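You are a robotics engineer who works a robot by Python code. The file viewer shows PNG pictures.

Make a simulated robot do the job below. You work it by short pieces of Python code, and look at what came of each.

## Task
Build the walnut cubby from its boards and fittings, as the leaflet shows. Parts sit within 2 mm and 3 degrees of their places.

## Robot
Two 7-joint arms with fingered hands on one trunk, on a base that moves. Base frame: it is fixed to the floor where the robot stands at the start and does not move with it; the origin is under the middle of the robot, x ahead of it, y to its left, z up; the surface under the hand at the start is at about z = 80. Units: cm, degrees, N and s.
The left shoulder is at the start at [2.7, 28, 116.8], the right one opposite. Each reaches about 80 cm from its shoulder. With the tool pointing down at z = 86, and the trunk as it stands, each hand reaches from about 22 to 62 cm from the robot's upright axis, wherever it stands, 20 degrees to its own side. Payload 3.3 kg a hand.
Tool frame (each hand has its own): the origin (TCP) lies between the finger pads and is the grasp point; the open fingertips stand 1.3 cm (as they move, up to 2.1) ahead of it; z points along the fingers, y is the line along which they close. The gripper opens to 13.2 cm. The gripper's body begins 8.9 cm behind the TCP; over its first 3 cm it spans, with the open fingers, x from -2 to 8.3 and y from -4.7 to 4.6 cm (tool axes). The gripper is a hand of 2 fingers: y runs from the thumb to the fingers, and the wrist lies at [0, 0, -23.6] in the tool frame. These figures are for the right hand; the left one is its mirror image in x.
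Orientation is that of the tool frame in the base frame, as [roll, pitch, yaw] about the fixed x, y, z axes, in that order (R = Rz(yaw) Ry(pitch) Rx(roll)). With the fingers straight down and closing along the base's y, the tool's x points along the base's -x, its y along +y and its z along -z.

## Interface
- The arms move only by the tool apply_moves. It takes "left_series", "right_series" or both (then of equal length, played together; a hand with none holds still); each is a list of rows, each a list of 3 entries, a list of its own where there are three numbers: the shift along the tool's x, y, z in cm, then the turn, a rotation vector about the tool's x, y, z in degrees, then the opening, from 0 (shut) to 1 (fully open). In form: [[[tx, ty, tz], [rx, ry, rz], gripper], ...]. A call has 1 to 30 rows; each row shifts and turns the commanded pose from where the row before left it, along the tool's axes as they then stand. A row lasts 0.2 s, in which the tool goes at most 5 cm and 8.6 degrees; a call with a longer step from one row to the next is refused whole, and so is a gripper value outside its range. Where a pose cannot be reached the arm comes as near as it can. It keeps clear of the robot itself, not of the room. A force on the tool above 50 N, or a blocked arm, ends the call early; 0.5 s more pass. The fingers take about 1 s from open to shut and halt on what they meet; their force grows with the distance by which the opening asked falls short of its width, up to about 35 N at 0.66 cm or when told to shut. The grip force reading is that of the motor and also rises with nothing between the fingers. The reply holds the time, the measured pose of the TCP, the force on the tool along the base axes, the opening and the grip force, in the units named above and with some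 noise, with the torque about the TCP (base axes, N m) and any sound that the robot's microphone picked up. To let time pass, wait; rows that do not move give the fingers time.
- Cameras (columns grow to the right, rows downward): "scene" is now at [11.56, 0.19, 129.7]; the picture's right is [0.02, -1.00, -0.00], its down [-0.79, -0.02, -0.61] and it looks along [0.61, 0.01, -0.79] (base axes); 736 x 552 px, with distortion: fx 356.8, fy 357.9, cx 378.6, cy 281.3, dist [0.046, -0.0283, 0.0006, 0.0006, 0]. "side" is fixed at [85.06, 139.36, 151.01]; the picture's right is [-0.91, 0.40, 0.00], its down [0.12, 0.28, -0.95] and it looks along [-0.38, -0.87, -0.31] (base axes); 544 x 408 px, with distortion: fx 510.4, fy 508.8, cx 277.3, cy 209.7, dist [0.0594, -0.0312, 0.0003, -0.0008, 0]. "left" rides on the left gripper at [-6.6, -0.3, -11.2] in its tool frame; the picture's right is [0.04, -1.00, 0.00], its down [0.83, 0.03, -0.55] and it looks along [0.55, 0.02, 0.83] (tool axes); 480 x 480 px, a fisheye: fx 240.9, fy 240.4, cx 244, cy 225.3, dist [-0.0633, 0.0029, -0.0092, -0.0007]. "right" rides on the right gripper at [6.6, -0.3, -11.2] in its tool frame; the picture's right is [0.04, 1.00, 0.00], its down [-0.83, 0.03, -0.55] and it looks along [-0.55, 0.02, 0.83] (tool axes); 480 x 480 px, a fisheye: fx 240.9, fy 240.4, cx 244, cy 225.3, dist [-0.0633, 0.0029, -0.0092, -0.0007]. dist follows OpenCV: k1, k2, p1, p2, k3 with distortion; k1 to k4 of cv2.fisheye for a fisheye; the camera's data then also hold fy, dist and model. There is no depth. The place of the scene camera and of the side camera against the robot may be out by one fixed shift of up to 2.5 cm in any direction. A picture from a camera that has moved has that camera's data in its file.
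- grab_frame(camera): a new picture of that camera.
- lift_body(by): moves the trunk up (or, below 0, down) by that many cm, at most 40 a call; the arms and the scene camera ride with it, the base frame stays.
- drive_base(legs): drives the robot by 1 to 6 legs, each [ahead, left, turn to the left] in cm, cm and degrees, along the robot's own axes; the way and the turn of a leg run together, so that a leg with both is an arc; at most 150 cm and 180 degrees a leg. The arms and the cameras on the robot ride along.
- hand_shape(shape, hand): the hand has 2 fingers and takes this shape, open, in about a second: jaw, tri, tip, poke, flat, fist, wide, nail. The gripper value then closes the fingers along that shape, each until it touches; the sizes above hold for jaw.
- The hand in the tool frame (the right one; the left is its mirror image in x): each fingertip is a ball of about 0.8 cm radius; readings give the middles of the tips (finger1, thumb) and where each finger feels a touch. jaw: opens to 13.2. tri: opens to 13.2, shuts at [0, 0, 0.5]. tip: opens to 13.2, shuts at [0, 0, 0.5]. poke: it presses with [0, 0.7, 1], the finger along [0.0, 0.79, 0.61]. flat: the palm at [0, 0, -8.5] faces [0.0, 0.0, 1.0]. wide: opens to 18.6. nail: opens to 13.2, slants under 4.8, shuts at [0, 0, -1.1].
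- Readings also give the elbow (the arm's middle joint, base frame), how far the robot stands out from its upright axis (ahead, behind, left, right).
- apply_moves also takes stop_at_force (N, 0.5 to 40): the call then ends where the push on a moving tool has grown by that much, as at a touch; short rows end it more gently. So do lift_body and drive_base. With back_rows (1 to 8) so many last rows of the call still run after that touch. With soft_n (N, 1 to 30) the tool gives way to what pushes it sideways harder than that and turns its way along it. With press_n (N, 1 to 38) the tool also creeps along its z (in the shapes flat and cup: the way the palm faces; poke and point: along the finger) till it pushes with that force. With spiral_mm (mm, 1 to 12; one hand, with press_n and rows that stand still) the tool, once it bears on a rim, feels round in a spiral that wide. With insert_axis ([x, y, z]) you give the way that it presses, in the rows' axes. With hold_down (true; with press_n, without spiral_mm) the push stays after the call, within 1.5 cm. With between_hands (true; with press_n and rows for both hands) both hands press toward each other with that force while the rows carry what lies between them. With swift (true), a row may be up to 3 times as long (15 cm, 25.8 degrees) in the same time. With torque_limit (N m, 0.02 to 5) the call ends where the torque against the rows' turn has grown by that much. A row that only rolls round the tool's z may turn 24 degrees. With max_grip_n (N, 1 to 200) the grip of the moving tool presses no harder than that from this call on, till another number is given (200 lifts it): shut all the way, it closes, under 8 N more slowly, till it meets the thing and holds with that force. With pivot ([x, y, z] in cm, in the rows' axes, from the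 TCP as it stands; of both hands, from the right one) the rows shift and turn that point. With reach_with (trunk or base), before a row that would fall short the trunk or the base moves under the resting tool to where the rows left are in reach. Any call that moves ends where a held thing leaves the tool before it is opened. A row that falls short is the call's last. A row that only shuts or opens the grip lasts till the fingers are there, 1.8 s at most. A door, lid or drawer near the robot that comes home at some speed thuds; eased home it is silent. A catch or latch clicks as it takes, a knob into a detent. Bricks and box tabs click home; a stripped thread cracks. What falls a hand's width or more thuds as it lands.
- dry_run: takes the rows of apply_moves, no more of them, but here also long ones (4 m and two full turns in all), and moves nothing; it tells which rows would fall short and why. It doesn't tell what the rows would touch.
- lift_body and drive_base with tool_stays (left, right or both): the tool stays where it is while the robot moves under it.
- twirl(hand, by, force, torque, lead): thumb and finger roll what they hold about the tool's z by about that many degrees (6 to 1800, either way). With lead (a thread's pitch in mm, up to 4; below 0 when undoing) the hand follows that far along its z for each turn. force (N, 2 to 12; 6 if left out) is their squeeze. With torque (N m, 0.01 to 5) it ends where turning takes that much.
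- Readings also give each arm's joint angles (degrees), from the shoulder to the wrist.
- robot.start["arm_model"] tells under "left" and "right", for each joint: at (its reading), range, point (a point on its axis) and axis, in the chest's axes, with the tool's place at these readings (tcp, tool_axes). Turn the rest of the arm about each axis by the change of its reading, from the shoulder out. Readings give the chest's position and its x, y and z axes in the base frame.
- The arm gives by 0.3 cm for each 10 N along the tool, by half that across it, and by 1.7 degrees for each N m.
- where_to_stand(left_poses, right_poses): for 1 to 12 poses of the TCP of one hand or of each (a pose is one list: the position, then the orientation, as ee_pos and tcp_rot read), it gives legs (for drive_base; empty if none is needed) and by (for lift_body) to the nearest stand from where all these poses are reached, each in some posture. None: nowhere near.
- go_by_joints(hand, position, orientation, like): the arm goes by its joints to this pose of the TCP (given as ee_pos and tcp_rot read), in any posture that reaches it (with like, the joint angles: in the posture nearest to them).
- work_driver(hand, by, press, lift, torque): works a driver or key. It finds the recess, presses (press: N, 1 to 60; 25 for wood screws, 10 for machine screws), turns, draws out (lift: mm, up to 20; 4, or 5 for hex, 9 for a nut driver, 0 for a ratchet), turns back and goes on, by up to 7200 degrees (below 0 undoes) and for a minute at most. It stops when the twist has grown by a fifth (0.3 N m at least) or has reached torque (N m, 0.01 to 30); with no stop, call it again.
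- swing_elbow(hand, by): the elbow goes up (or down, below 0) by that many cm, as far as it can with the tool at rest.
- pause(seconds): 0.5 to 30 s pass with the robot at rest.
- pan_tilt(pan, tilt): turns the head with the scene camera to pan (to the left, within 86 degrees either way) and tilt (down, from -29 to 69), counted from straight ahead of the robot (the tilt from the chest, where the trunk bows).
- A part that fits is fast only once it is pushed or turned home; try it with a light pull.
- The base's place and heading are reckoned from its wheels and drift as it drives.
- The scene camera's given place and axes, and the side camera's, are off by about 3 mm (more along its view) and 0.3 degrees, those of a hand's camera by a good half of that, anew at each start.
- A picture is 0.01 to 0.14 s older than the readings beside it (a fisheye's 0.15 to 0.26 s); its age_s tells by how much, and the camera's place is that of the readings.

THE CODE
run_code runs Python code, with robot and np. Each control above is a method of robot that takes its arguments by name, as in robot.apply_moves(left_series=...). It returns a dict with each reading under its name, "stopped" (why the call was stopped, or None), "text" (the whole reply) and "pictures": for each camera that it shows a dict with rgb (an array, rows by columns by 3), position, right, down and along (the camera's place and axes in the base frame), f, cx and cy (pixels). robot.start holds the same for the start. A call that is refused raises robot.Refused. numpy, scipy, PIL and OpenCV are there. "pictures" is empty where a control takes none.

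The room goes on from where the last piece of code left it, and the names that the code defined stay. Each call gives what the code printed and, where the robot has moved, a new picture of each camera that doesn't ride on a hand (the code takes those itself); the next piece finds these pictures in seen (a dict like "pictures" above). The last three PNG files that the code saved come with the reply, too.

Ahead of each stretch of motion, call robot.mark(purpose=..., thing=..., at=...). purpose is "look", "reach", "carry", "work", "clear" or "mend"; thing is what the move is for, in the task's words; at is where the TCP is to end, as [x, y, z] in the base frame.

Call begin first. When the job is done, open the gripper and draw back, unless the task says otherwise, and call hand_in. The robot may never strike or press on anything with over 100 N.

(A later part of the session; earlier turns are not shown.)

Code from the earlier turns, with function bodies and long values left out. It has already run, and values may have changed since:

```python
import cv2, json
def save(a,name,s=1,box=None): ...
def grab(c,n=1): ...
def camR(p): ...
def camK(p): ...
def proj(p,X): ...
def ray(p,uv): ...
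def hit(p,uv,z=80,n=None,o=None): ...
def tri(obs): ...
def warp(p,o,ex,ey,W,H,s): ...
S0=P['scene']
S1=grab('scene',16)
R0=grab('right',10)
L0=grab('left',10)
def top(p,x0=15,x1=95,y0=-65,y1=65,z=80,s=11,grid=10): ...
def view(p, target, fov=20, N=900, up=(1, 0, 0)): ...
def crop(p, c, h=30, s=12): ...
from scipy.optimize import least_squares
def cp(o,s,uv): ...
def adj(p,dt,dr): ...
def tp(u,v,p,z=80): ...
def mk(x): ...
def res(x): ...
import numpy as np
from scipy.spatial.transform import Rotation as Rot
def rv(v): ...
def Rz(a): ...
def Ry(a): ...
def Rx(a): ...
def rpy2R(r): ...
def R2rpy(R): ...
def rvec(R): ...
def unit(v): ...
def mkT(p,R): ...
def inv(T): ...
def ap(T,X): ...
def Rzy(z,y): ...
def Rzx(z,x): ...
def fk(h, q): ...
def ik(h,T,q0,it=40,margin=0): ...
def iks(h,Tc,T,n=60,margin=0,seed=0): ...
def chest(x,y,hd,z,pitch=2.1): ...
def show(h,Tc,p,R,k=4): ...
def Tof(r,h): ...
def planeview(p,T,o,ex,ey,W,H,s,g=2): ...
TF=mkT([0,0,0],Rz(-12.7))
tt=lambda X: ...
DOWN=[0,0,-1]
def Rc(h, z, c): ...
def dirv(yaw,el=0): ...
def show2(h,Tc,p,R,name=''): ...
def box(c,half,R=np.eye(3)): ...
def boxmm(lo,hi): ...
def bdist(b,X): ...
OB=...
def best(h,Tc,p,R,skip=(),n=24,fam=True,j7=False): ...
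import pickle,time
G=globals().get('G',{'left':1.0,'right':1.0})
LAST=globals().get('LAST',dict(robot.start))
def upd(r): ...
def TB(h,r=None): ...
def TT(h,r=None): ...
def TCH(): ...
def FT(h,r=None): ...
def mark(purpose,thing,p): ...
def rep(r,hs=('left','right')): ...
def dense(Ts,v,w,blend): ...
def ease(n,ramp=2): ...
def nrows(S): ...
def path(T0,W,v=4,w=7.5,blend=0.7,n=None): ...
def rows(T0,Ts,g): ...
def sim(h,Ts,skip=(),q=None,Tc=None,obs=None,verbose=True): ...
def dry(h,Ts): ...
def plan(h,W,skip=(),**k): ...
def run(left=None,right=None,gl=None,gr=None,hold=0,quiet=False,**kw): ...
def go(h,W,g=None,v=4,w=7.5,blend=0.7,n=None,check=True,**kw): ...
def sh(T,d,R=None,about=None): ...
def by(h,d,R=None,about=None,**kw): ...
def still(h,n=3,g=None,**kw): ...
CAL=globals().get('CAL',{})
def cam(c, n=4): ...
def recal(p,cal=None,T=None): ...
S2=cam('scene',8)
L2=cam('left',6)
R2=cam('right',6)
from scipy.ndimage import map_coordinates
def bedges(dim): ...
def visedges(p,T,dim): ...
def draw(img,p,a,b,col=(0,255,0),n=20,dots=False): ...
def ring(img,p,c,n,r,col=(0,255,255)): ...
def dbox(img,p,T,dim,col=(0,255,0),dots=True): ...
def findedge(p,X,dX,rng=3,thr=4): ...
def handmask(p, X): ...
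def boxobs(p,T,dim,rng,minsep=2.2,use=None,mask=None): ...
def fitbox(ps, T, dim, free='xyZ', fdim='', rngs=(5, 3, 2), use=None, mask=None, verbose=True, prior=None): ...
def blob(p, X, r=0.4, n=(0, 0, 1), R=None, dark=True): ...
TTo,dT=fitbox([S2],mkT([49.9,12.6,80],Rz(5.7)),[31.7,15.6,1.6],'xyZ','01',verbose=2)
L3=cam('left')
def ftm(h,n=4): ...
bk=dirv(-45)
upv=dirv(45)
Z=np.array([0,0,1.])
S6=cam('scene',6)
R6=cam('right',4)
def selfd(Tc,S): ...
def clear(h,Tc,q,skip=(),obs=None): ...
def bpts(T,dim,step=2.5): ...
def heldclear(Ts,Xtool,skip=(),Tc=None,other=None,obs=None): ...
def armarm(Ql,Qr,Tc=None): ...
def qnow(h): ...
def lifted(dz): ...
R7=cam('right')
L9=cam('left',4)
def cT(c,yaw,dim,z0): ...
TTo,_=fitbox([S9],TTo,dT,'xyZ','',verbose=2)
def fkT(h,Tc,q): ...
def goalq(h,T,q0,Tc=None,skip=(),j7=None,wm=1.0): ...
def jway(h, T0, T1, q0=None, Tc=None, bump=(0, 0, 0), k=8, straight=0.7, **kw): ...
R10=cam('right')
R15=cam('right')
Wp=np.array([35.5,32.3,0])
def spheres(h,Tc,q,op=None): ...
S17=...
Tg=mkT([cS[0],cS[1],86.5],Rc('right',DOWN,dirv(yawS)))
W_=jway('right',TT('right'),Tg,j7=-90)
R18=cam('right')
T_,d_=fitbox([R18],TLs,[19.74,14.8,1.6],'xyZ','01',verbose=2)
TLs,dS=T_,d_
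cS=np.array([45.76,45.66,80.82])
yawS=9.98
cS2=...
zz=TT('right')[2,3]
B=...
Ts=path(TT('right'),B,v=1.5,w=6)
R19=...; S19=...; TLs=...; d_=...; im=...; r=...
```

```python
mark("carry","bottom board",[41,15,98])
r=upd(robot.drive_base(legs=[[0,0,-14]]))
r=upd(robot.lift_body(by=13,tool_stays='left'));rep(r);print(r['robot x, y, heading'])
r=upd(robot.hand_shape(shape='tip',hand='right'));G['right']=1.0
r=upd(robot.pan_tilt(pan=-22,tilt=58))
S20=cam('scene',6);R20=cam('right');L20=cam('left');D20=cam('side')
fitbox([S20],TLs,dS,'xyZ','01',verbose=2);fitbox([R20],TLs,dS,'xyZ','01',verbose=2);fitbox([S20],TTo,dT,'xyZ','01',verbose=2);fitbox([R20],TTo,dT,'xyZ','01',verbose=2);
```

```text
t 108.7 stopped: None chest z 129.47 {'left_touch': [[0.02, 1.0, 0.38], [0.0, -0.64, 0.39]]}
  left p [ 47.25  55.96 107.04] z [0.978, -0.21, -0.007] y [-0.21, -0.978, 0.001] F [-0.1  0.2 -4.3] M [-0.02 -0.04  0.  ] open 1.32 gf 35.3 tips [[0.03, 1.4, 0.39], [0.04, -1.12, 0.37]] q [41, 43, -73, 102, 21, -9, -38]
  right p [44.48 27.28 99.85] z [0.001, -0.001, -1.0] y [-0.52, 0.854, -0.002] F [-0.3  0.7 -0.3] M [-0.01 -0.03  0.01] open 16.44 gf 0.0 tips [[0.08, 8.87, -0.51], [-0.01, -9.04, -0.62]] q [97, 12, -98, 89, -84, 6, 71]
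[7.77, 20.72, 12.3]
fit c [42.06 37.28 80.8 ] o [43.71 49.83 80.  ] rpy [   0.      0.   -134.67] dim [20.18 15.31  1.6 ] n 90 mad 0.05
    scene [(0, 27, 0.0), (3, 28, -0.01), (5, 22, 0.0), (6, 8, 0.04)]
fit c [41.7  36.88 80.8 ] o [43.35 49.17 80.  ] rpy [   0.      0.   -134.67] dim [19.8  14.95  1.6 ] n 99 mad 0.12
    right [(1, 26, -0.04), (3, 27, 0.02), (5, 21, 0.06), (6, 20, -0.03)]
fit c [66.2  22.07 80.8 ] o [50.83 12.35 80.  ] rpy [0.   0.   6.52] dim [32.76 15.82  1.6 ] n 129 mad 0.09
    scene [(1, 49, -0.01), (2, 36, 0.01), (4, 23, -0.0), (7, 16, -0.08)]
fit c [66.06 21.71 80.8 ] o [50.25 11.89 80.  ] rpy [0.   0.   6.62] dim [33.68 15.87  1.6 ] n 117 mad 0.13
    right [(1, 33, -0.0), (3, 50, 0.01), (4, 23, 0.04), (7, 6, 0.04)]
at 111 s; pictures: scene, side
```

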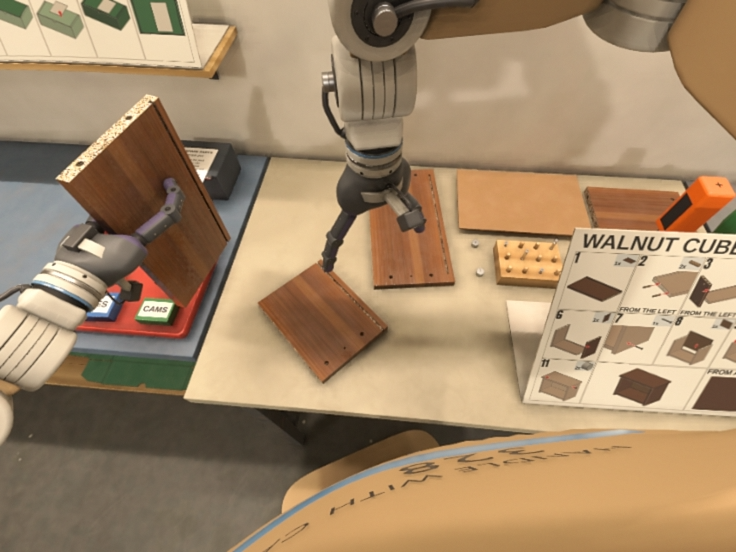

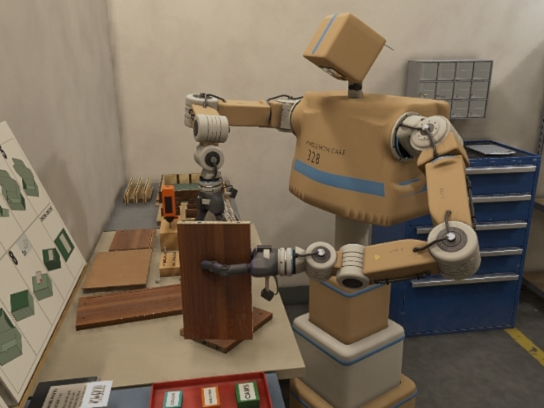

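```python
def wrap(p,name):
    q=dict(p);q['raw']={k:p[k].copy() for k in ('position','right','down','along')};q['name']=name;q['TF']=TF.copy();return recal(q)
S0w,S1w,L0w,R0w=wrap(S0,'scene'),wrap(S1,'scene'),wrap(L0,'left'),wrap(R0,'right')
dS=np.array([20,15,1.6]);dB=np.array([26.6,15,1.6]);dT=np.array([31.8,16,1.6])
E0={'b0':([39.0,25.2],89.7,dB,80),'b1':([47.2,33.1],55.4,dB,81.6),'s0':([71.95,40.95],-1.7,dS,80),'s1':([45.85,45.7],10,dS,80),'s2':([42.05,37.15],-134.65,dS,80),'t0':([64.9,21.9],5.8,dT,80),'t1':([65.2,22.0],6.6,dT,80)}
PICS=[(S0w,0,'b0 s0 t0'),(S1w,0,'t0'),(L0w,0,'b0 t0'),(R0w,0,'b0'),(S2,1,'b0 s0 t0'),(R2,1,'b0 t0'),(L2,1,'b0'),(L3,1,'s0 t0'),(S6,2,'b0 t0'),(R6,2,'b0 t0'),(R7,2,'b0 t0'),(L9,2,'s1 b1'),(R10,2,'b1 t1'),(R15,2,'t1'),(S17,3,'s1 t1'),(R18,3,'s1 t1'),(R19,3,'s2 t1'),(S19,3,'s2 t1'),(S20,4,'s2 t1'),(R20,4,'s2 t1')]
HOL={'s':[(18,2.5,.4),(18,6.5,.22),(18,10.5,.4)],'t':[(x,y,r) for x in (1.8,30) for y,r in ((4.5,.4),(8.5,.2),(12.5,.4))],'b':[]}
def holeobs(p,X,r,n=Z):
    u=proj(p,X);H,W=p['rgb'].shape[:2]
    if not(8<u[0]<W-8 and 8<u[1]<H-8) or (X-p['position'])@p['along']<1 or handmask(p,X[None])[0]: return None
    Y=blob(p,X,r,n,R=max(r*2.4,0.8))
    if not np.all(np.isfinite(Y)): return None
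    a=unit(np.cross(n,[0.3,0.5,0.8]));b=np.cross(n,a);t=np.linspace(0,6.28,24)
    g=p['rgb'].astype(float).sum(2);smp=lambda P:map_coordinates(g,proj(p,P).reshape(-1,2).T[::-1],order=1)
    rg=smp(Y+0.85*(np.cos(t)[:,None]*a+np.sin(t)[:,None]*b));c=smp(Y+0.5*r*(np.cos(t)[:,None]*a+np.sin(t)[:,None]*b)).mean()
    if rg.std()/rg.mean()>0.13 or c>0.88*rg.mean() or np.linalg.norm(Y-X)>0.6: return None
    return proj(p,Y)
OBS=[]
for i,(p,sd,bs) in enumerate(PICS):
    for b in bs.split():
        c,yaw,d,z0=E0[b]
        try: T,_=fitbox([p],cT(c,yaw,d,z0),d,'xy','',verbose=0,rngs=(6,3,2))
        except Exception as e: continue
        eo=[o for o in boxobs(p,T,d,2) if o[0] in (1,3,5,7)]
        ho=[(k,holeobs(p,ap(T,[x,y,1.6]),r)) for k,(x,y,r) in enumerate(HOL[b[0]])];ho=[h for h in ho if h[1] is not None]
        OBS.append((i,b,eo,ho));print(i,p['name'],b,[(o[0],len(o[1])) for o in eo],[h[0] for h in ho],end=' | ')
bn=list(E0)
def unpack(x):
    cal={c:x[10*i:10*i+10] for i,c in enumerate(['scene','left','right'])};k=30
    st=np.r_[np.zeros(3),x[k:k+12]].reshape(5,3);k+=12;bp=x[k:k+21].reshape(7,3);k+=21;return cal,st,bp,x[k:]
def calpic(p,c):
    q=recal(p,c[:9]);q['f']=p.get('f0',p['f'])*(1+c[9]/100);q['fy']=p.get('fy0',p['fy'])*(1+c[9]/100);return q
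def resid(x,show=False):
    cal,st,bp,e=unpack(x);r=[];dd={'b':dB+[e[0],e[1],0],'s':dS+[e[2],e[1],0],'t':dT+[e[3],e[4],0]};Pq={}
    for i,b,eo,ho in OBS:
        p,sd,_=PICS[i]
        if i not in Pq: Pq[i]=calpic(p,cal[p['name']])
        q=Pq[i];c,yaw,_,z0=E0[b];v=bp[bn.index(b)];d=dd[b[0]]
        T=sh(cT(np.array(c)+v[:2],yaw+v[2],d,z0+e[10]),[*st[sd,:2],0],Rz(st[sd,2]),[50,30,0])
        re=[((proj(q,ap(T,Xl*d))-u)*nn).sum(1)*0.8 for j,Xl,u,nn in eo];rh=[]
        for k,u in ho:
            x_,y_,_=HOL[b[0]][k]
            if b[0]=='s': X=[x_+e[5],y_+e[6]+(k-1)*e[9],1.6]
            else: X=[x_+e[3]/2+(e[7] if k>2 else -e[7]),y_+e[8]+(k%3-1)*e[9],1.6]
            rh.append((proj(q,ap(T,X))-u)*4)
        if show: print(i,p['name'],b,[round(float(np.median(a)/0.8),2) for a in re],[(a/4).round(1).tolist() for a in rh])
        r+=re+rh
    pri=[cal['scene']/[1.5,1.5,1.5,.4,.4,.4,.3,.3,.4,.3]]+[cal[h]/[.001,.001,.001,.3,.3,.3,.2,.2,.25,.4] for h in('left','right')]+[st[1:].ravel()/0.4,e/np.r_[np.ones(10),0.05]]
    return np.concatenate(r+pri)
x0=np.zeros(30+12+21+11);x0[:9]=CAL['scene']
t0=time.time();sol=least_squares(resid,x0,loss='cauchy',f_scale=0.6,max_nfev=25);print(time.time()-t0)
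cal,st_,bp,e=unpack(sol.x);print(cal,st_,e);resid(sol.x,True);
```

```text
0 scene b0 [(1, 39), (3, 15), (7, 22)] [] | 0 scene s0 [(1, 6), (3, 27), (5, 21), (7, 22)] [0, 2] | 0 scene t0 [(3, 47), (5, 24), (7, 22)] [0, 1, 2, 3, 4, 5] | 1 scene t0 [(3, 47), (5, 24), (7, 24)] [0, 1, 2, 3, 4, 5] | 2 left b0 [(1, 37), (3, 39), (5, 21), (7, 22)] [] | 2 left t0 [(1, 15)] [0, 1, 2] | 3 right b0 [(1, 34), (3, 39), (7, 22)] [] | 4 scene b0 [(1, 39), (5, 21), (7, 22)] [] | 4 scene s0 [(3, 30), (5, 22), (7, 22)] [0, 1, 2] | 4 scene t0 [(1, 47), (3, 47), (5, 24), (7, 23)] [0, 1, 2, 3, 4, 5] | 5 right b0 [(1, 37), (3, 39), (7, 22)] [] | 5 right t0 [(3, 44), (7, 24)] [0, 1, 2, 3, 5] | 6 left b0 [(3, 39), (5, 22)] [] | 7 left s0 [(3, 30), (5, 22), (7, 22)] [0, 1, 2] | 7 left t0 [(3, 34), (7, 11)] [1, 2, 3, 4, 5] | 8 scene b0 [(1, 39), (3, 24), (7, 22)] [] | 8 scene t0 [(1, 47), (5, 24), (7, 21)] [0, 1, 2, 3, 4, 5] | 9 right b0 [(1, 31), (3, 39), (5, 21), (7, 22)] [] | 9 right t0 [(1, 47), (3, 47), (7, 24)] [0, 1, 2, 3, 5] | 10 right b0 [(1, 23), (3, 23), (7, 22)] [] | <string>:88: RuntimeWarning: divide by zero encountered in divide
<string>:88: RuntimeWarning: invalid value encountered in divide
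10 right t0 [(3, 17), (5, 7)] [2] | 11 left s1 [(1, 17), (3, 26), (5, 16), (7, 18)] [1, 2] | 11 left b1 [(3, 39), (7, 11)] [] | 12 right b1 [(1, 33), (3, 39), (7, 21)] [] | 12 right t1 [(3, 24), (5, 15), (7, 23)] [0, 1, 3, 4, 5] | 13 right t1 [(1, 47), (3, 40), (7, 16)] [0, 1, 3, 4] | 14 scene s1 [(3, 30), (5, 22), (7, 18)] [0, 1] | 14 scene t1 [(1, 5), (5, 24), (7, 22)] [0, 1, 2, 3, 4, 5] | 15 right s1 [(1, 30), (3, 30), (5, 22), (7, 22)] [] | 15 right t1 [(3, 11), (5, 18)] [1, 2] | 16 right s2 [(1, 30), (3, 30), (5, 22), (7, 19)] [0, 1] | 16 right t1 [(3, 9), (5, 16), (7, 24)] [0, 1, 2, 3, 4, 5] | 17 scene s2 [(3, 30), (5, 13)] [0, 1, 2] | 17 scene t1 [(1, 8), (5, 24), (7, 22)] [0, 1, 2, 3, 4, 5] | 18 scene s2 [(3, 28), (5, 22)] [0, 1, 2] | 18 scene t1 [(1, 47), (7, 20)] [] | 19 right s2 [(1, 26), (3, 28), (5, 22)] [0, 1, 2] | 19 right t1 [(1, 35), (3, 47), (7, 7)] [0, 1, 2, 5] | 31.14677357673645
{'scene': array([ 0.09,  1.42,  1.3 , -0.26, -0.2 , -0.27, -0.22,  0.79,  1.37,  0.15]), 'left': array([-0.  ,  0.  ,  0.  , -0.01,  0.47, -0.31, -0.08,  0.29, -0.2 ,  0.45]), 'right': array([ 0.  , -0.  ,  0.  , -0.7 ,  0.25,  0.12, -0.1 , -0.22, -0.1 ,  0.  ])} [[ 0.    0.    0.  ]
 [ 0.04 -0.11  0.1 ]
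 [-0.   -0.11  0.02]
 [ 0.19 -0.17 -0.13]
 [-0.03 -0.21 -0.17]] [ 0.13  0.    0.1   0.17 -0.08  0.11  0.02  0.1  -0.04  0.   -0.02]
0 scene b0 [-0.06, -0.15, 0.12] []
0 scene s0 [0.3, 0.16, -0.12, -0.0] [[0.0, 0.2], [0.1, 0.0]]
0 scene t0 [-0.06, -0.01, 0.08] [[0.0, 0.1], [-0.1, 0.1], [-0.1, 0.2], [-0.1, 0.0], [-0.0, -0.2], [0.0, -0.1]]
1 scene t0 [0.03, 0.11, 0.1] [[0.0, 0.0], [-0.0, -0.0], [0.0, 0.0], [0.0, -0.1], [-0.2, -0.1], [-0.2, -0.1]]
2 left b0 [0.01, -0.03, -0.02, 0.18] []
2 left t0 [0.0] [[0.1, 0.2], [-0.0, 0.0], [0.2, 0.2]]
3 right b0 [0.05, 0.13, -0.23] []
4 scene b0 [0.13, 0.07, 0.06] []
4 scene s0 [0.23, -0.43, 0.0] [[-0.1, 0.1], [-0.4, 0.2], [-0.3, 0.2]]
4 scene t0 [-0.24, 0.0, 0.14, 0.14] [[-0.1, -0.1], [-0.1, 0.0], [0.0, 0.1], [-0.2, -0.1], [-0.1, -0.1], [0.1, 0.1]]
5 right b0 [-0.04, -0.13, -0.18] []
5 right t0 [0.1, -0.19] [[-0.5, -0.6], [0.0, 0.0], [-0.1, -0.1], [0.2, -0.2], [0.2, -0.3]]
6 left b0 [0.21, 0.1] []
7 left s0 [-0.23, 2.47, 0.03] [[0.6, 0.2], [0.1, 0.1], [-0.5, 0.0]]
7 left t0 [0.45, 0.11] [[0.5, 1.2], [0.7, 1.4], [0.3, 0.0], [0.3, 0.0], [0.1, 0.0]]
8 scene b0 [-0.36, -0.68, -0.17] []
8 scene t0 [0.08, -0.37, -0.16] [[0.2, 0.7], [0.0, 0.5], [0.1, 0.5], [0.4, 0.3], [0.5, 0.3], [0.6, 0.4]]
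9 right b0 [0.32, 0.03, -0.26, 0.31] []
9 right t0 [-0.15, -0.35, 0.81] [[-0.5, 0.4], [0.2, 0.7], [-0.1, 0.5], [-0.0, 1.0], [0.4, 0.7]]
10 right b0 [0.23, 0.11, -0.19] []
10 right t0 [-0.07, 0.37] [[-0.3, 0.6]]
11 left s1 [-2.29, -0.21, 0.16, -0.34] [[-1.8, 0.5], [-1.0, 0.7]]
11 left b1 [0.09, -0.11] []
12 right b1 [1.03, -0.43, 0.3] []
12 right t1 [3.01, 0.09, 0.05] [[-0.3, -0.6], [0.1, 0.1], [-0.1, 1.5], [0.4, 1.8], [0.7, 1.8]]
13 right t1 [0.53, 0.0, 0.11] [[-1.0, 0.0], [-1.2, 0.6], [-0.8, 1.4], [-0.3, -1.1]]
14 scene s1 [0.26, -0.1, 0.29] [[0.2, -0.2], [0.1, -0.2]]
14 scene t1 [-0.55, 0.29, 0.16] [[-0.0, -0.2], [-0.0, -0.1], [0.0, -0.0], [-0.1, -0.2], [0.3, 0.1], [0.1, -0.1]]
15 right s1 [-0.09, 0.26, -0.12, 0.08] []
15 right t1 [-0.41, -0.4] [[-0.7, -0.5], [-0.8, 0.1]]
16 right s2 [-0.38, 0.61, 0.24, -0.08] [[-1.9, 0.0], [0.4, -0.5]]
16 right t1 [0.01, -0.31, -0.23] [[-0.2, -0.6], [0.2, -0.7], [0.1, -0.6], [-0.1, -0.4], [-0.2, -0.4], [0.2, -0.2]]
17 scene s2 [-0.07, -0.57] [[-0.3, 0.3], [-0.0, 0.1], [-0.0, -0.1]]
17 scene t1 [-0.51, 0.3, 0.12] [[-0.1, -0.1], [0.2, -0.2], [0.0, -0.0], [-0.4, -0.3], [-0.1, -0.3], [1.0, 0.1]]
18 scene s2 [-0.33, -0.4] [[0.3, 0.6], [0.4, 0.1], [0.5, -0.0]]
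18 scene t1 [0.14, -2.3] []
19 right s2 [0.05, 0.16, -0.3] [[-0.6, -0.4], [-0.2, -0.0], [-0.1, 0.0]]
19 right t1 [-0.03, -0.13, -0.09] [[0.1, -0.2], [0.1, 0.1], [0.0, -0.4], [-0.1, -0.2]]
at 111 s; pictures: none, as the robot has not moved
```

```python
lib=r'''
def recal(p,cal=None,T=None):
    q=dict(p);q.update(p['raw']);c=p['name'];x=CAL.get(c,np.zeros(10)) if cal is None else cal;T=p['TF'] if T is None else T
    M=Rot.from_matrix(camR(q).T).as_matrix().T;q['right'],q['down'],q['along']=M
    q=adj(q,x[0:3]+x[6:9]@M,x[3:6]);Ri=T[:3,:3].T
    q['position']=ap(inv(T),q['position'])
    for k in ('right','down','along'): q[k]=Ri@q[k]
    q.setdefault('f0',p['f']);q.setdefault('fy0',p['fy']);s=1+(x[9] if len(x)>9 else 0)/100
    q['f']=q['f0']*s;q['fy']=q['fy0']*s
    return q
def vw(p,target,size=6,N=600,up=(0,0,1)):
    d=np.linalg.norm(np.asarray(target)-p['position']);return view(p,target,np.degrees(2*np.arctan(size/2/d)),N,up)
def cross(im,X,col=(0,255,0),s=6):
    u=proj(im,np.asarray(X,float)).round().astype(int);cv2.drawMarker(im['rgb'],tuple(int(a) for a in u),col,cv2.MARKER_CROSS,2*s,1)
def cyl(im,a,b,r,col=(0,255,0)):
    a=np.asarray(a,float);b=np.asarray(b,float);n=unit(b-a);ring(im['rgb'],im,a,n,r,col);ring(im['rgb'],im,b,n,r,col)
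    s=unit(np.cross(n,a-im['position']))*r
    for k in (1,-1): draw(im['rgb'],im,a+k*s,b+k*s,col,n=10,dots=True)
def tile(ims,name,cols=None):
    A=[i['rgb'] if isinstance(i,dict) else i for i in ims];cols=cols or len(A)
    while len(A)%cols: A.append(A[0]*0)
    save(np.vstack([np.hstack(A[i:i+cols]) for i in range(0,len(A),cols)]),name)
'''
open('lib8.py','w').write(lib);exec(lib)
for c in cal: CAL[c]=cal[c].copy()
dS=np.array([20,15,1.6]);dB=np.array([26.8,15,1.6]);dT=np.array([32,16,1.6])
S20,R20,L20,D20=[recal(p) for p in (S20,R20,L20,D20)]
for p in (S20,R20):
    print([blob(p,ap(cT([42.05,37.15],-134.65,dS,80),[18,y,1.6]),0.4).round(2) for y in (2.5,10.5)])
TLs,_=fitbox([S20,R20],cT([42.05,37.15],-134.65,dS,80),dS,'xyZ','');TTo,_=fitbox([S20,R20],cT([65.2,22],6.6,dT,80),dT,'xyZ','')
HB0=mkT([-18.2,-0.7,5.8],np.array([[1,0,0],[0,0,1],[0,-1,0.]]))
T_,_=fitbox([S20,R20],TT('left')@HB0,dB,'xyzXYZ','',verbose=2,rngs=(10,6,3,2));print((inv(TT('left'))@T_).round(3))
a=vw(S20,ap(T_,dB/2),36,700);dbox(a['rgb'],a,T_,dB);b=vw(R20,ap(T_,dB/2),40,700);dbox(b['rgb'],b,T_,dB);tile([a,b],'a.png')
dK=np.array([9,12,3.0]);TK,dK=fitbox([S20,recal(S2),recal(R2),L0w],mkT([50.8,-8.2,80],Rz(-1.5)),dK,'xyZ','012',verbose=2,rngs=(5,3,2))
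ims=[]
for p in (S20,recal(S2),recal(R2),recal(L0w)):
    a=vw(p,[55,-2,83],18,450,up=(1,0,0));dbox(a['rgb'],a,TK,dK);ims.append(a)
tile(ims,'b.png',2)
```

```text
[array([32.7 , 34.94, 81.6 ]), array([38.3 , 29.34, 81.6 ])]
[array([32.61, 34.96, 81.6 ]), array([38.31, 29.25, 81.6 ])]
fit c [41.82 37.08 80.8 ] o [43.51 49.47 80.  ] rpy [   0.      0.   -134.65] dim [20.  15.   1.6] n 189 mad 0.21
fit c [65.33 21.78 80.8 ] o [50.35 11.99 80.  ] rpy [0.   0.   6.61] dim [32.  16.   1.6] n 239 mad 0.25
fit c [ 45.39  56.3  102.53] o [52.9  55.93 89.11] rpy [168.5  -88.06 -90.83] dim [26.8 15.   1.6] n 203 mad 0.20
    scene [(1, 40, 0.11), (2, 29, -0.29), (3, 32, 0.11), (5, 22, -0.02), (6, 22, -0.16), (7, 22, 0.16)]
    right [(3, 17, 0.1), (5, 13, -0.84)]
[[  1.    -0.    -0.03 -17.99]
 [  0.03  -0.01   1.    -1.19]
 [ -0.    -1.    -0.01   5.72]
 [  0.     0.     0.     1.  ]]
fit c [56.   -2.61 81.54] o [50.92 -8.5  80.  ] rpy [ 0.    0.   -1.22] dim [ 9.92 11.99  3.08] n 303 mad 0.30
    scene [(1, 10, 0.15), (2, 14, 0.25), (3, 14, 0.29), (4, 17, 0.42), (5, 16, 0.55), (7, 17, -0.18), (9, 4, 0.26), (11, 3, -1.5)]
    scene [(1, 13, -0.24), (2, 14, -0.14), (3, 13, -0.11), (4, 17, -0.32), (5, 17, -0.29), (7, 17, 0.2), (9, 4, -0.14)]
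    right [(1, 12, 0.35), (2, 14, -0.48), (4, 17, -0.01), (7, 12, -0.32), (8, 4, 0.38), (9, 4, -0.09), (11, 3, -0.3)]
    left [(1, 3, 0.69), (2, 12, 0.95), (3, 10, 1.22), (4, 9, 0.67), (8, 4, -0.41), (9, 3, -0.43)]
at 111 s; pictures: a.png, b.png
```

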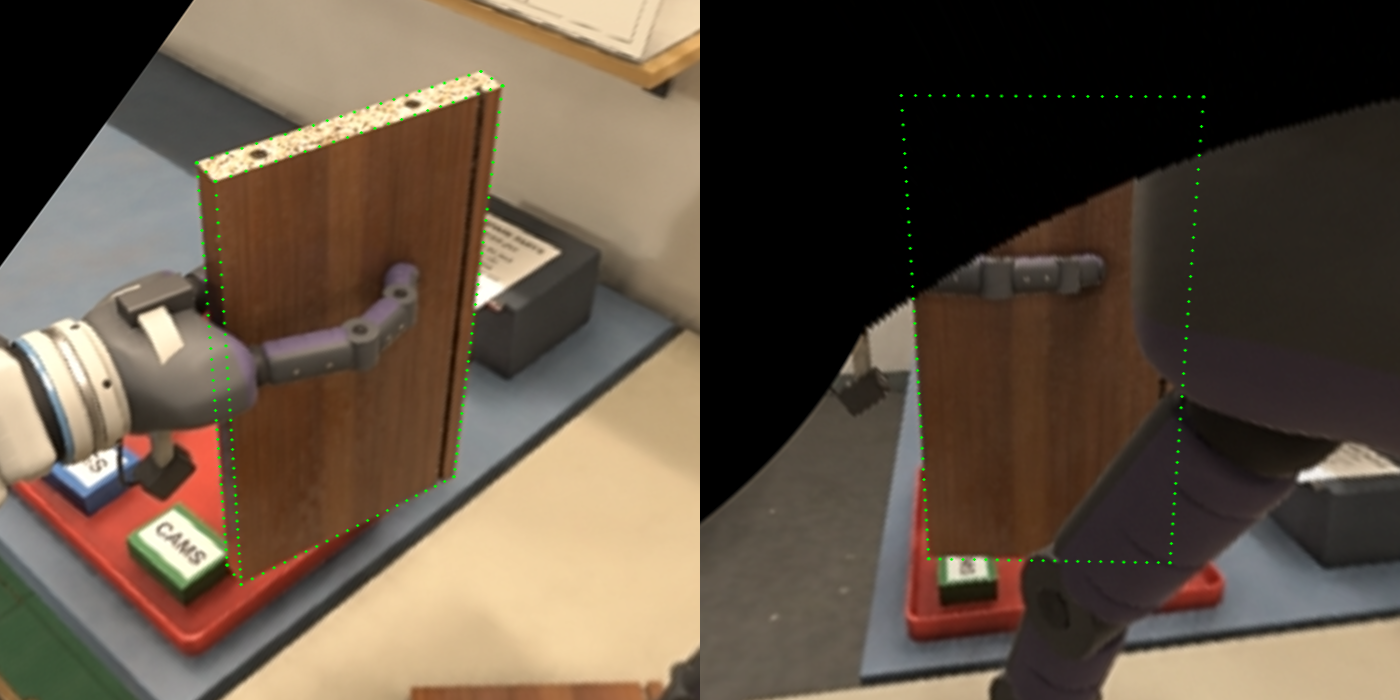

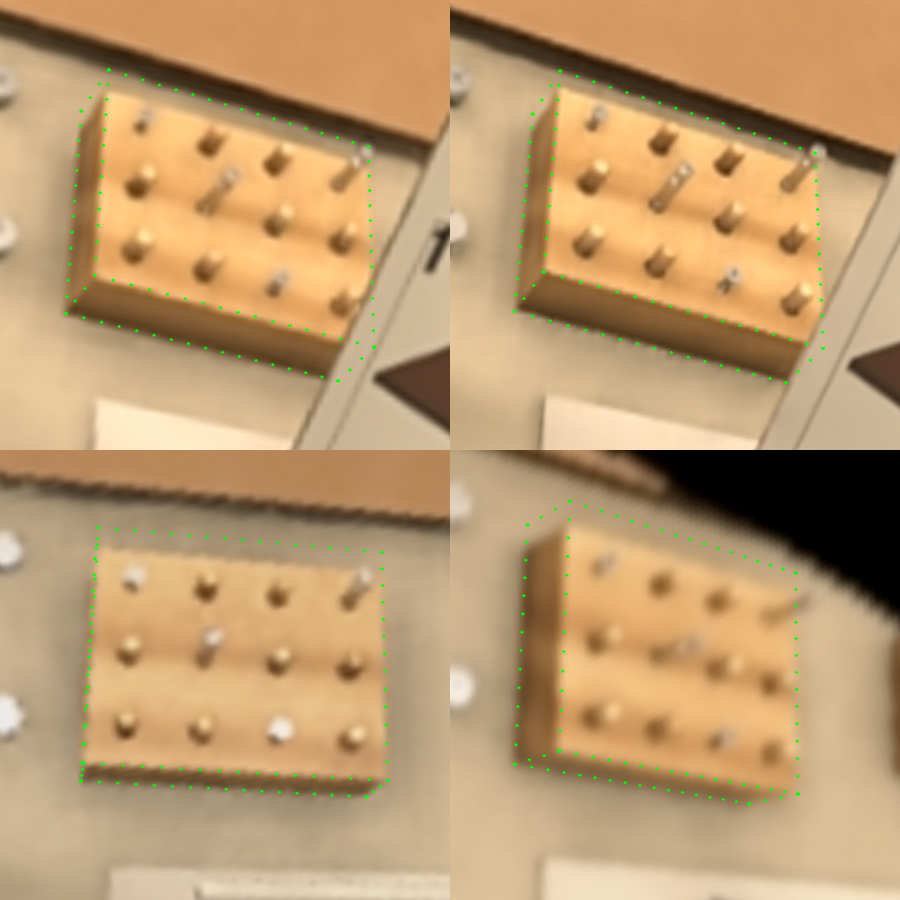

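```python
HB=inv(TT('left'))@T_;XB=bpts(HB,dB)
dK=np.array([9,12,3.1]);TK=mkT([50.92,-8.5,80],Rz(-1.2))
def slot(i,j,z=3.1): return ap(TK,[1.5+3*i,10.5-3*j,z])
def standT(c,yaw,leftup=True,z0=80):
    b=dirv(yaw);x=Z if leftup else -Z;R=np.c_[x,-b,np.cross(x,-b)]
    return mkT(np.array([c[0],c[1],z0+13.4])-R@(dB/2),R)
TB2=standT([41.3,18],-55);Tst=TB2@inv(HB)
TsL=plan('left',[mkT([46,38,104],Rc('left',dirv(-35),-Z)),sh(Tst,[0,1,4]),sh(Tst,[0,0,1.0])],v=3,w=6)
RD=Rc('right',DOWN,dirv(-45))
Tpre=mkT(slot(0,0)+[0,0,6],RD)
TsR=plan('right',[mkT([51,12,98],Rc('right',DOWN,dirv(-75))),sh(Tpre,[0,1,4]),Tpre])
n=len(TsL);TsR=TsR+[TsR[-1]]*(n-len(TsR))
Ql=sim('left',TsL,verbose=False)[0];Qr=sim('right',TsR,verbose=False)[0];armarm(Ql,Qr)
OBS_T=dict(OB,top=box(ap(TTo,dT/2),dT/2,TTo[:3,:3]),ls=box(ap(TLs,dS/2),dS/2,TLs[:3,:3]))
heldclear(TsL,XB,other={'right':Qr},obs=OBS_T)
```

```text
sim left n 16 err 0.0@14 clear 4.3 self@15 margin 25 j2@15 qend [ 40.   2. -90.  73.   8.  12. -46.]
  dry: every row is in reach
sim right n 17 err 0.0@0 clear 2.4 sup1@16 margin 1 j5@0 qend [  94.   52. -121.   97.  -61.   -1.  -66.]
  dry: every row is in reach
Traceback (most recent call last):
  File "code48", line 14, in <module>
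    Ql=sim('left',TsL,verbose=False)[0];Qr=sim('right',TsR,verbose=False)[0];armarm(Ql,Qr)
                                                                             ~~~~~~^^^^^^^
ValueError: operands could not be broadcast together with shapes (16,17,1,3) (17,1,17,3)
at 111 s; pictures: scene, side
```

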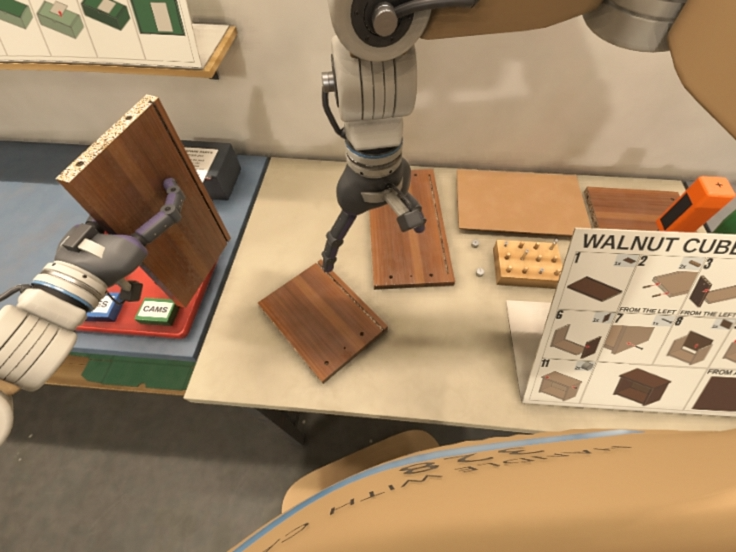

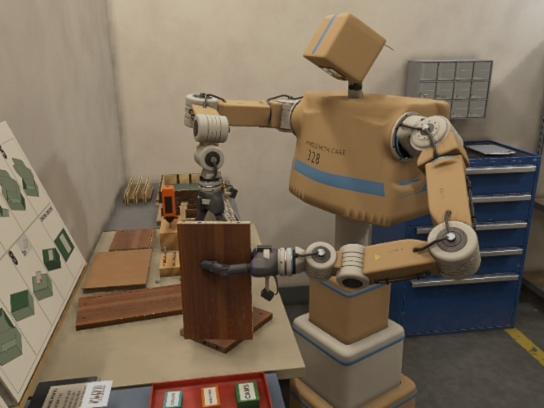

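```python
def pad(A,B,da=0,db=0,ha='left',hb='right'):
    A=[TT(ha)]*da+list(A);B=[TT(hb)]*db+list(B);n=max(len(A),len(B))
    return A+[A[-1]]*(n-len(A)),B+[B[-1]]*(n-len(B))
TsL,TsR=pad(TsL,TsR,da=4)
Ql=sim('left',TsL,verbose=False)[0];Qr=sim('right',TsR,verbose=False)[0];armarm(Ql,Qr)
heldclear(TsL,XB,other={'right':Qr},obs=OBS_T)
mark("reach","first dowel",slot(0,0)+[0,0,1])
r=run(left=TsL,right=TsR,gr=np.linspace(0.95,0.2,8),hold=1);print(LAST['right_elbow'],tt(LAST['right_elbow']))
R21=cam('right');S21=cam('scene')
T_,_=fitbox([S21],TT('left')@HB,dB,'xyzXYZ','',verbose=2,rngs=(6,3,2),use=[0,1,2,3,6,7]);print((inv(TT('left'))@T_).round(3))
a=vw(R21,slot(1,1),16,900,up=dirv(135));dbox(a['rgb'],a,TK,dK)
for i in range(3):
    for j in range(4): cross(a,slot(i,j))
save(a,'a.png')
```

```text
arm-arm 18.0@19
Traceback (most recent call last):
  File "code49", line 7, in <module>
    heldclear(TsL,XB,other={'right':Qr},obs=OBS_T)
                                            ^^^^^
NameError: name 'OBS_T' is not defined
at 111 s; pictures: none, as the robot has not moved
```

```python
def obox(T,d): return box(ap(T,np.asarray(d)/2),np.asarray(d)/2,T[:3,:3])
OB['sup1']=box([37,-4,87],[4.5,1,9],Ry(0));OB['sup1b']=boxmm([33,-5,80],[45,-3,84])
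OBS_T=dict(OB,top=obox(TTo,dT),ls=obox(TLs,dS))
heldclear(TsL,XB,other={'right':Qr},obs=OBS_T)
mark("reach","first dowel",slot(0,0)+[0,0,1])
r=run(left=TsL,right=TsR,gr=np.linspace(0.95,0.2,8),hold=1);print(tt(LAST['right_elbow']))
R21=cam('right');S21=cam('scene')
T_,_=fitbox([S21],TT('left')@HB,dB,'xyzXYZ','',verbose=2,rngs=(6,3,2),use=[0,1,2,3,6,7]);print((inv(TT('left'))@T_).round(3))
a=vw(R21,slot(1,1),16,900,up=dirv(135));dbox(a['rgb'],a,TK,dK)
for i in range(3):
    for j in range(4): cross(a,slot(i,j))
save(a,'a.png')
```

```text
held {'table': (1.0, 19), 'tray': (4.6, 4), 'top': (3.3, 14), 'ls': (1.5, 18)}
t 116.0 stopped: None chest z 129.67 {'left_touch': [[-0.04, 0.84, 0.33], [0.01, -0.69, 0.41]], "left joints allow a turn about the tool's z of": [170.0, -150.0], "right joints allow a turn about the tool's z of": [240.0, -110.0]}
  left p [42.48 16.61 98.88] z [0.576, -0.817, -0.005] y [-0.817, -0.576, 0.036] F [ 0.1  1.2 -4.5] M [-0.05 -0.05  0.  ] open 1.32 gf 35.1 tips [[0.03, 1.4, 0.39], [0.04, -1.12, 0.37]] q [40, 3, -90, 74, 8, 12, -46]
  right p [52.61  2.   89.03] z [-0.002, 0.005, -1.0] y [-0.706, -0.708, -0.002] F [-0.  -0.4  0.4] M [0.03 0.01 0.01] open 2.53 gf 0.1 tips [[-0.01, 2.16, 0.5], [-0.03, -2.22, 0.41]] q [96, 51, -124, 98, -60, -1, -64]
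[ 44.01 -13.21 130.12]
fit c [41.63 17.79 93.99] o [46.61 11.9  80.69] rpy [-65.27 -89.15 100.22] dim [26.8 15.   1.6] n 142 mad 0.14
    scene [(1, 40, 0.0), (2, 27, -0.15), (3, 25, 0.16), (6, 22, -0.2), (7, 22, 0.15)]
[[  1.    -0.02  -0.03 -18.12]
 [  0.03  -0.01   1.    -1.32]
 [ -0.02  -1.    -0.     6.33]
 [  0.     0.     0.     1.  ]]
at 116 s; pictures: scene, side, a.png
```

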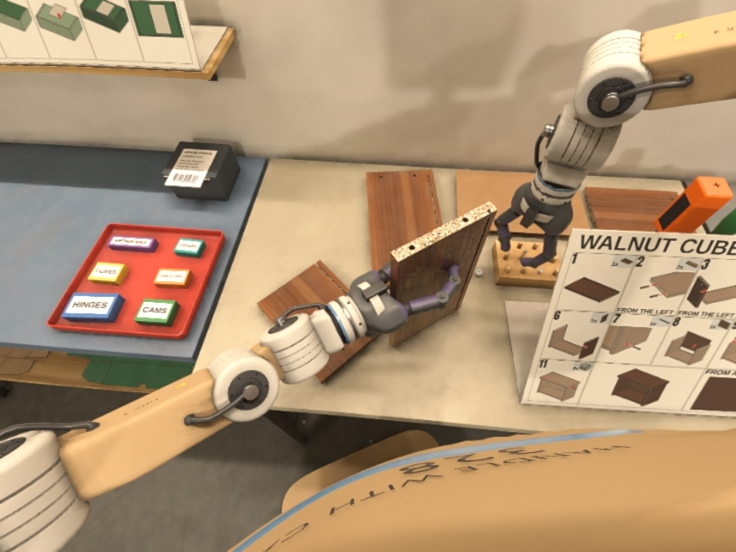

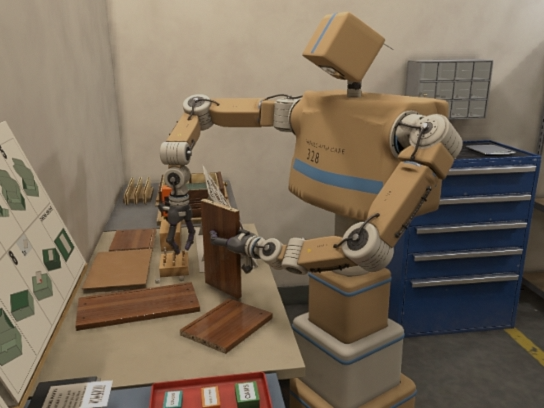

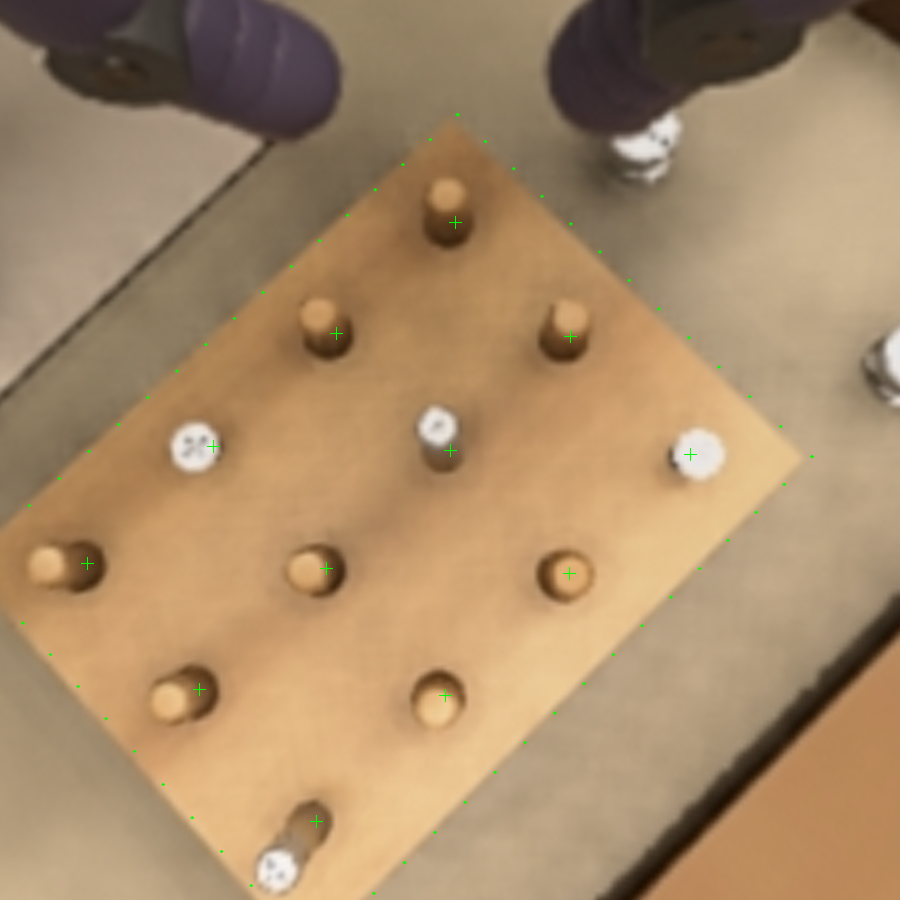

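```python
mark("carry","bottom board",Tst[:3,3])
r=by('left',[0,0,-1.5],n=10,stop_at_force=6,check=False)
TK,_=fitbox([R21],TK,dK,'xyZ','',verbose=2,use=[1,3,5,7])
def disc(p,X,r,n=Z,rng=2.5,arc=None):
    # fit the centre of a circular edge in the plane through X
    n=unit(n);a=unit(np.cross(n,[0.3,0.5,0.8]));b=np.cross(n,a);t=np.linspace(0,2*np.pi,32,endpoint=False);X=np.asarray(X,float)
    U=np.cos(t)[:,None]*a+np.sin(t)[:,None]*b;V=-np.sin(t)[:,None]*a+np.cos(t)[:,None]*b
    for it in range(3):
        q,nn,ok=findedge(p,X+r*U,V,rng if it<2 else 1.5,thr=3)
        if arc is not None: ok&=U@unit(arc[0])>arc[1]
        s=least_squares(lambda x:np.r_[((proj(p,X+x[0]*a+x[1]*b+(r+x[2])*U[ok])-q[ok])*nn[ok]).sum(1),x[2]*60,x[:2]*0.5],np.zeros(3),loss='cauchy',f_scale=0.3)
        X=X+s.x[0]*a+s.x[1]*b
    return X
for i,j in [(1,2),(2,1),(2,2),(0,3),(1,3),(0,0),(0,1),(1,0)]:
    print(i,j,ap(inv(TK),disc(R21,slot(i,j),0.5,arc=(R21['position']*[1,1,0]-slot(i,j)*[1,1,0],-0.3))).round(2))
for zt in (4.1,4.3,4.5): print(zt,hit(a,[447,196],80+zt), hit(a,[46,566],80+zt)-slot(0,3),hit(a,[168,703],80+zt)-slot(1,3))
b=vw(S21,slot(1,1),12,700);save(b,'a.png')
```

```text
t 118.4 stopped: stopped in row 9 (left hand): the force on the tool changed by as much as was asked; the commanded pose now lies on the row's line, as far along as the tool got chest z 129.67 {'left_touch': [[0.07, 0.88, 0.38], [0.05, -0.69, 0.36]], "left joints allow a turn about the tool's z of": [170.0, -150.0], 'stopped in row 9 (left hand)': "the force on the tool changed by as much as was asked; the commanded pose now lies on the row's line, as far along as the tool got"}
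  left p [42.56 16.52 98.06] z [0.578, -0.816, -0.006] y [-0.816, -0.578, 0.036] F [ 0.8 -0.1 -1.6] M [-0.03 -0.04 -0.01] open 1.32 gf 35.2 tips [[0.03, 1.4, 0.39], [0.04, -1.12, 0.37]] q [40, 2, -90, 71, 8, 14, -46]
fit c [55.49 -2.71 81.55] o [50.87 -8.62 80.  ] rpy [ 0.    0.   -1.13] dim [ 9.  12.   3.1] n 65 mad 0.14
    right [(1, 13, 0.15), (3, 13, -0.11), (5, 18, -0.17), (7, 18, 0.14)]
1 2 [4.48 4.48 3.1 ]
2 1 [7.52 7.51 3.1 ]
2 2 [7.52 4.48 3.1 ]
0 3 [1.5  1.49 3.1 ]
1 3 [4.5  1.48 3.1 ]
0 0 [ 1.48 10.52  3.1 ]
0 1 [1.48 7.49 3.1 ]
1 0 [ 4.5 10.5  3.1]
4.1 [52.5   1.94 84.1 ] [-0.09 -0.14  1.  ] [-0.01 -0.13  1.  ]
4.3 [52.56  1.89 84.3 ] [-0.02 -0.08  1.2 ] [ 0.02 -0.08  1.2 ]
4.5 [52.63  1.83 84.5 ] [ 0.05 -0.03  1.4 ] [ 0.05 -0.02  1.4 ]
at 118 s; pictures: scene, side, a.png
```

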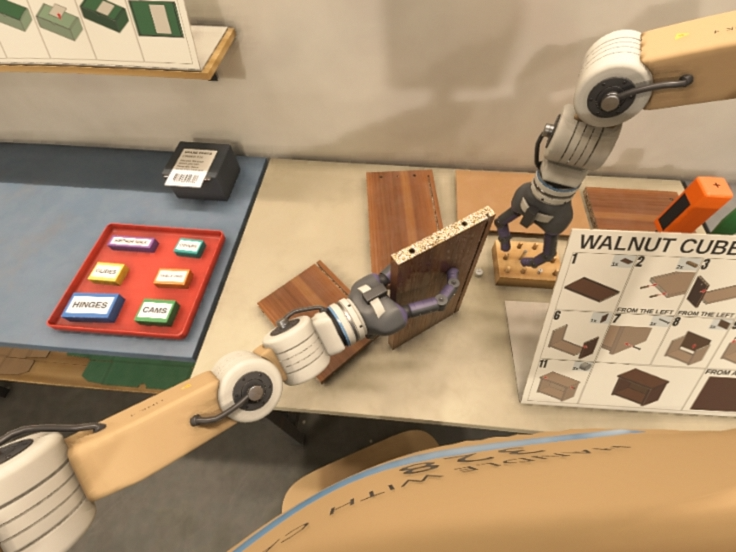

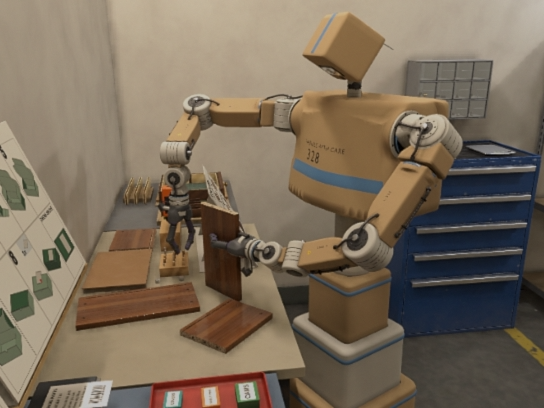

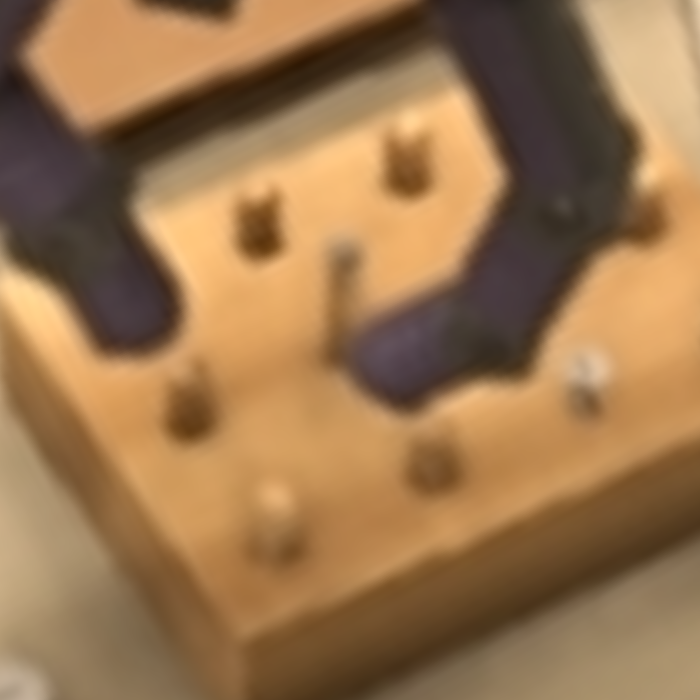

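```python
mark("reach","first dowel",slot(0,0,4.45))
TsR=path(TT('right'),[mkT(slot(0,0,4.47),RD)],v=1.5);TsL=path(TT('left'),[sh(TT('left'),[0,0,-0.12])],n=len(TsR))
r=run(left=TsL,right=TsR,gr=0.16,hold=1)
R22=cam('right')
r=still('right',1,g=0,quiet=True);r=still('right',2)
R23=cam('right')
mark("carry","first dowel",[38.5,22,110])
r=by('right',[0,0,3.2],v=1.2,hold=1,check=False)
R24=cam('right');S24=cam('scene')
ims=[vw(p,ap(p['TR'],[0,0,1]),6,450,up=dirv(135)) for p in (R22,R23,R24)]
for im,p in zip(ims,(R22,R23,R24)): cyl(im,ap(p['TR'],[0,0,0]),ap(p['TR'],[0,0,3]),0.4)
b=vw(S24,ap(S24['TR'],[0,0,1]),8,450);cyl(b,ap(S24['TR'],[0,0,0]),ap(S24['TR'],[0,0,3]),0.4)
tile(ims+[b],'a.png',2)
```

```text
t 119.6 stopped: None chest z 129.74 {'left_touch': [[-0.05, 0.85, 0.4], [0.05, -0.72, 0.32]], 'right_touch': [[0.18, 1.74, 1.37], [0.29, -2.07, 1.42]], "left joints allow a turn about the tool's z of": [170.0, -140.0], "right joints allow a turn about the tool's z of": [250.0, -110.0]}
  left p [42.51 16.69 97.91] z [0.579, -0.815, -0.006] y [-0.815, -0.579, 0.036] F [ 0.1 -0.3  2. ] M [ 0.03  0.01 -0.03] open 1.32 gf 35.5 tips [[0.03, 1.4, 0.39], [0.04, -1.12, 0.37]] q [39, 2, -90, 71, 8, 14, -47]
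  right p [52.67  1.77 84.53] z [-0.004, 0.004, -1.0] y [-0.706, -0.708, 0.0] F [-0.4  0.7  3. ] M [ 0.01 -0.01 -0.06] open 2.1 gf 0.1 tips [[0.03, 1.93, 0.53], [0.05, -1.96, 0.46]] q [86, 50, -121, 92, -56, -4, -68]
t 123.0 stopped: None chest z 129.74 {'left_mean force': [-0.29, -0.22, 2.64], 'left_touch': [[0.01, 0.91, 0.39], [-0.01, -0.67, 0.45]], 'right_mean force': [0.55, 0.2, 1.6], 'right_touch': [[-0.11, 0.54, 0.39], [-0.14, -0.41, 0.47]], "right joints allow a turn about the tool's z of": [250.0, -110.0]}
  right p [52.55  1.86 84.51] z [-0.001, -0.001, -1.0] y [-0.707, -0.707, 0.002] F [-0.7 -0.6  1.8] M [ 0.02  0.   -0.02] open 0.49 gf 17.3 tips [[0.07, 1.02, 0.5], [-0.04, -0.77, 0.42]] q [86, 49, -121, 92, -56, -4, -68]
t 125.8 stopped: None chest z 129.74 {'left_touch': [[-0.03, 0.87, 0.36], [0.01, -0.72, 0.37]], 'right_touch': [[-0.09, 0.57, 0.4], [-0.13, -0.28, 0.41]], "right joints allow a turn about the tool's z of": [240.0, -110.0]}
  right p [52.61  1.79 87.71] z [-0.002, -0.0, -1.0] y [-0.707, -0.707, 0.002] F [ 0.7 -0.3  0.6] M [-0.02 -0.    0.02] open 0.48 gf 15.9 tips [[0.07, 1.02, 0.5], [0.02, -0.92, 0.34]] q [91, 52, -120, 96, -61, -3, -66]
at 126 s; pictures: scene, side, a.png
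```

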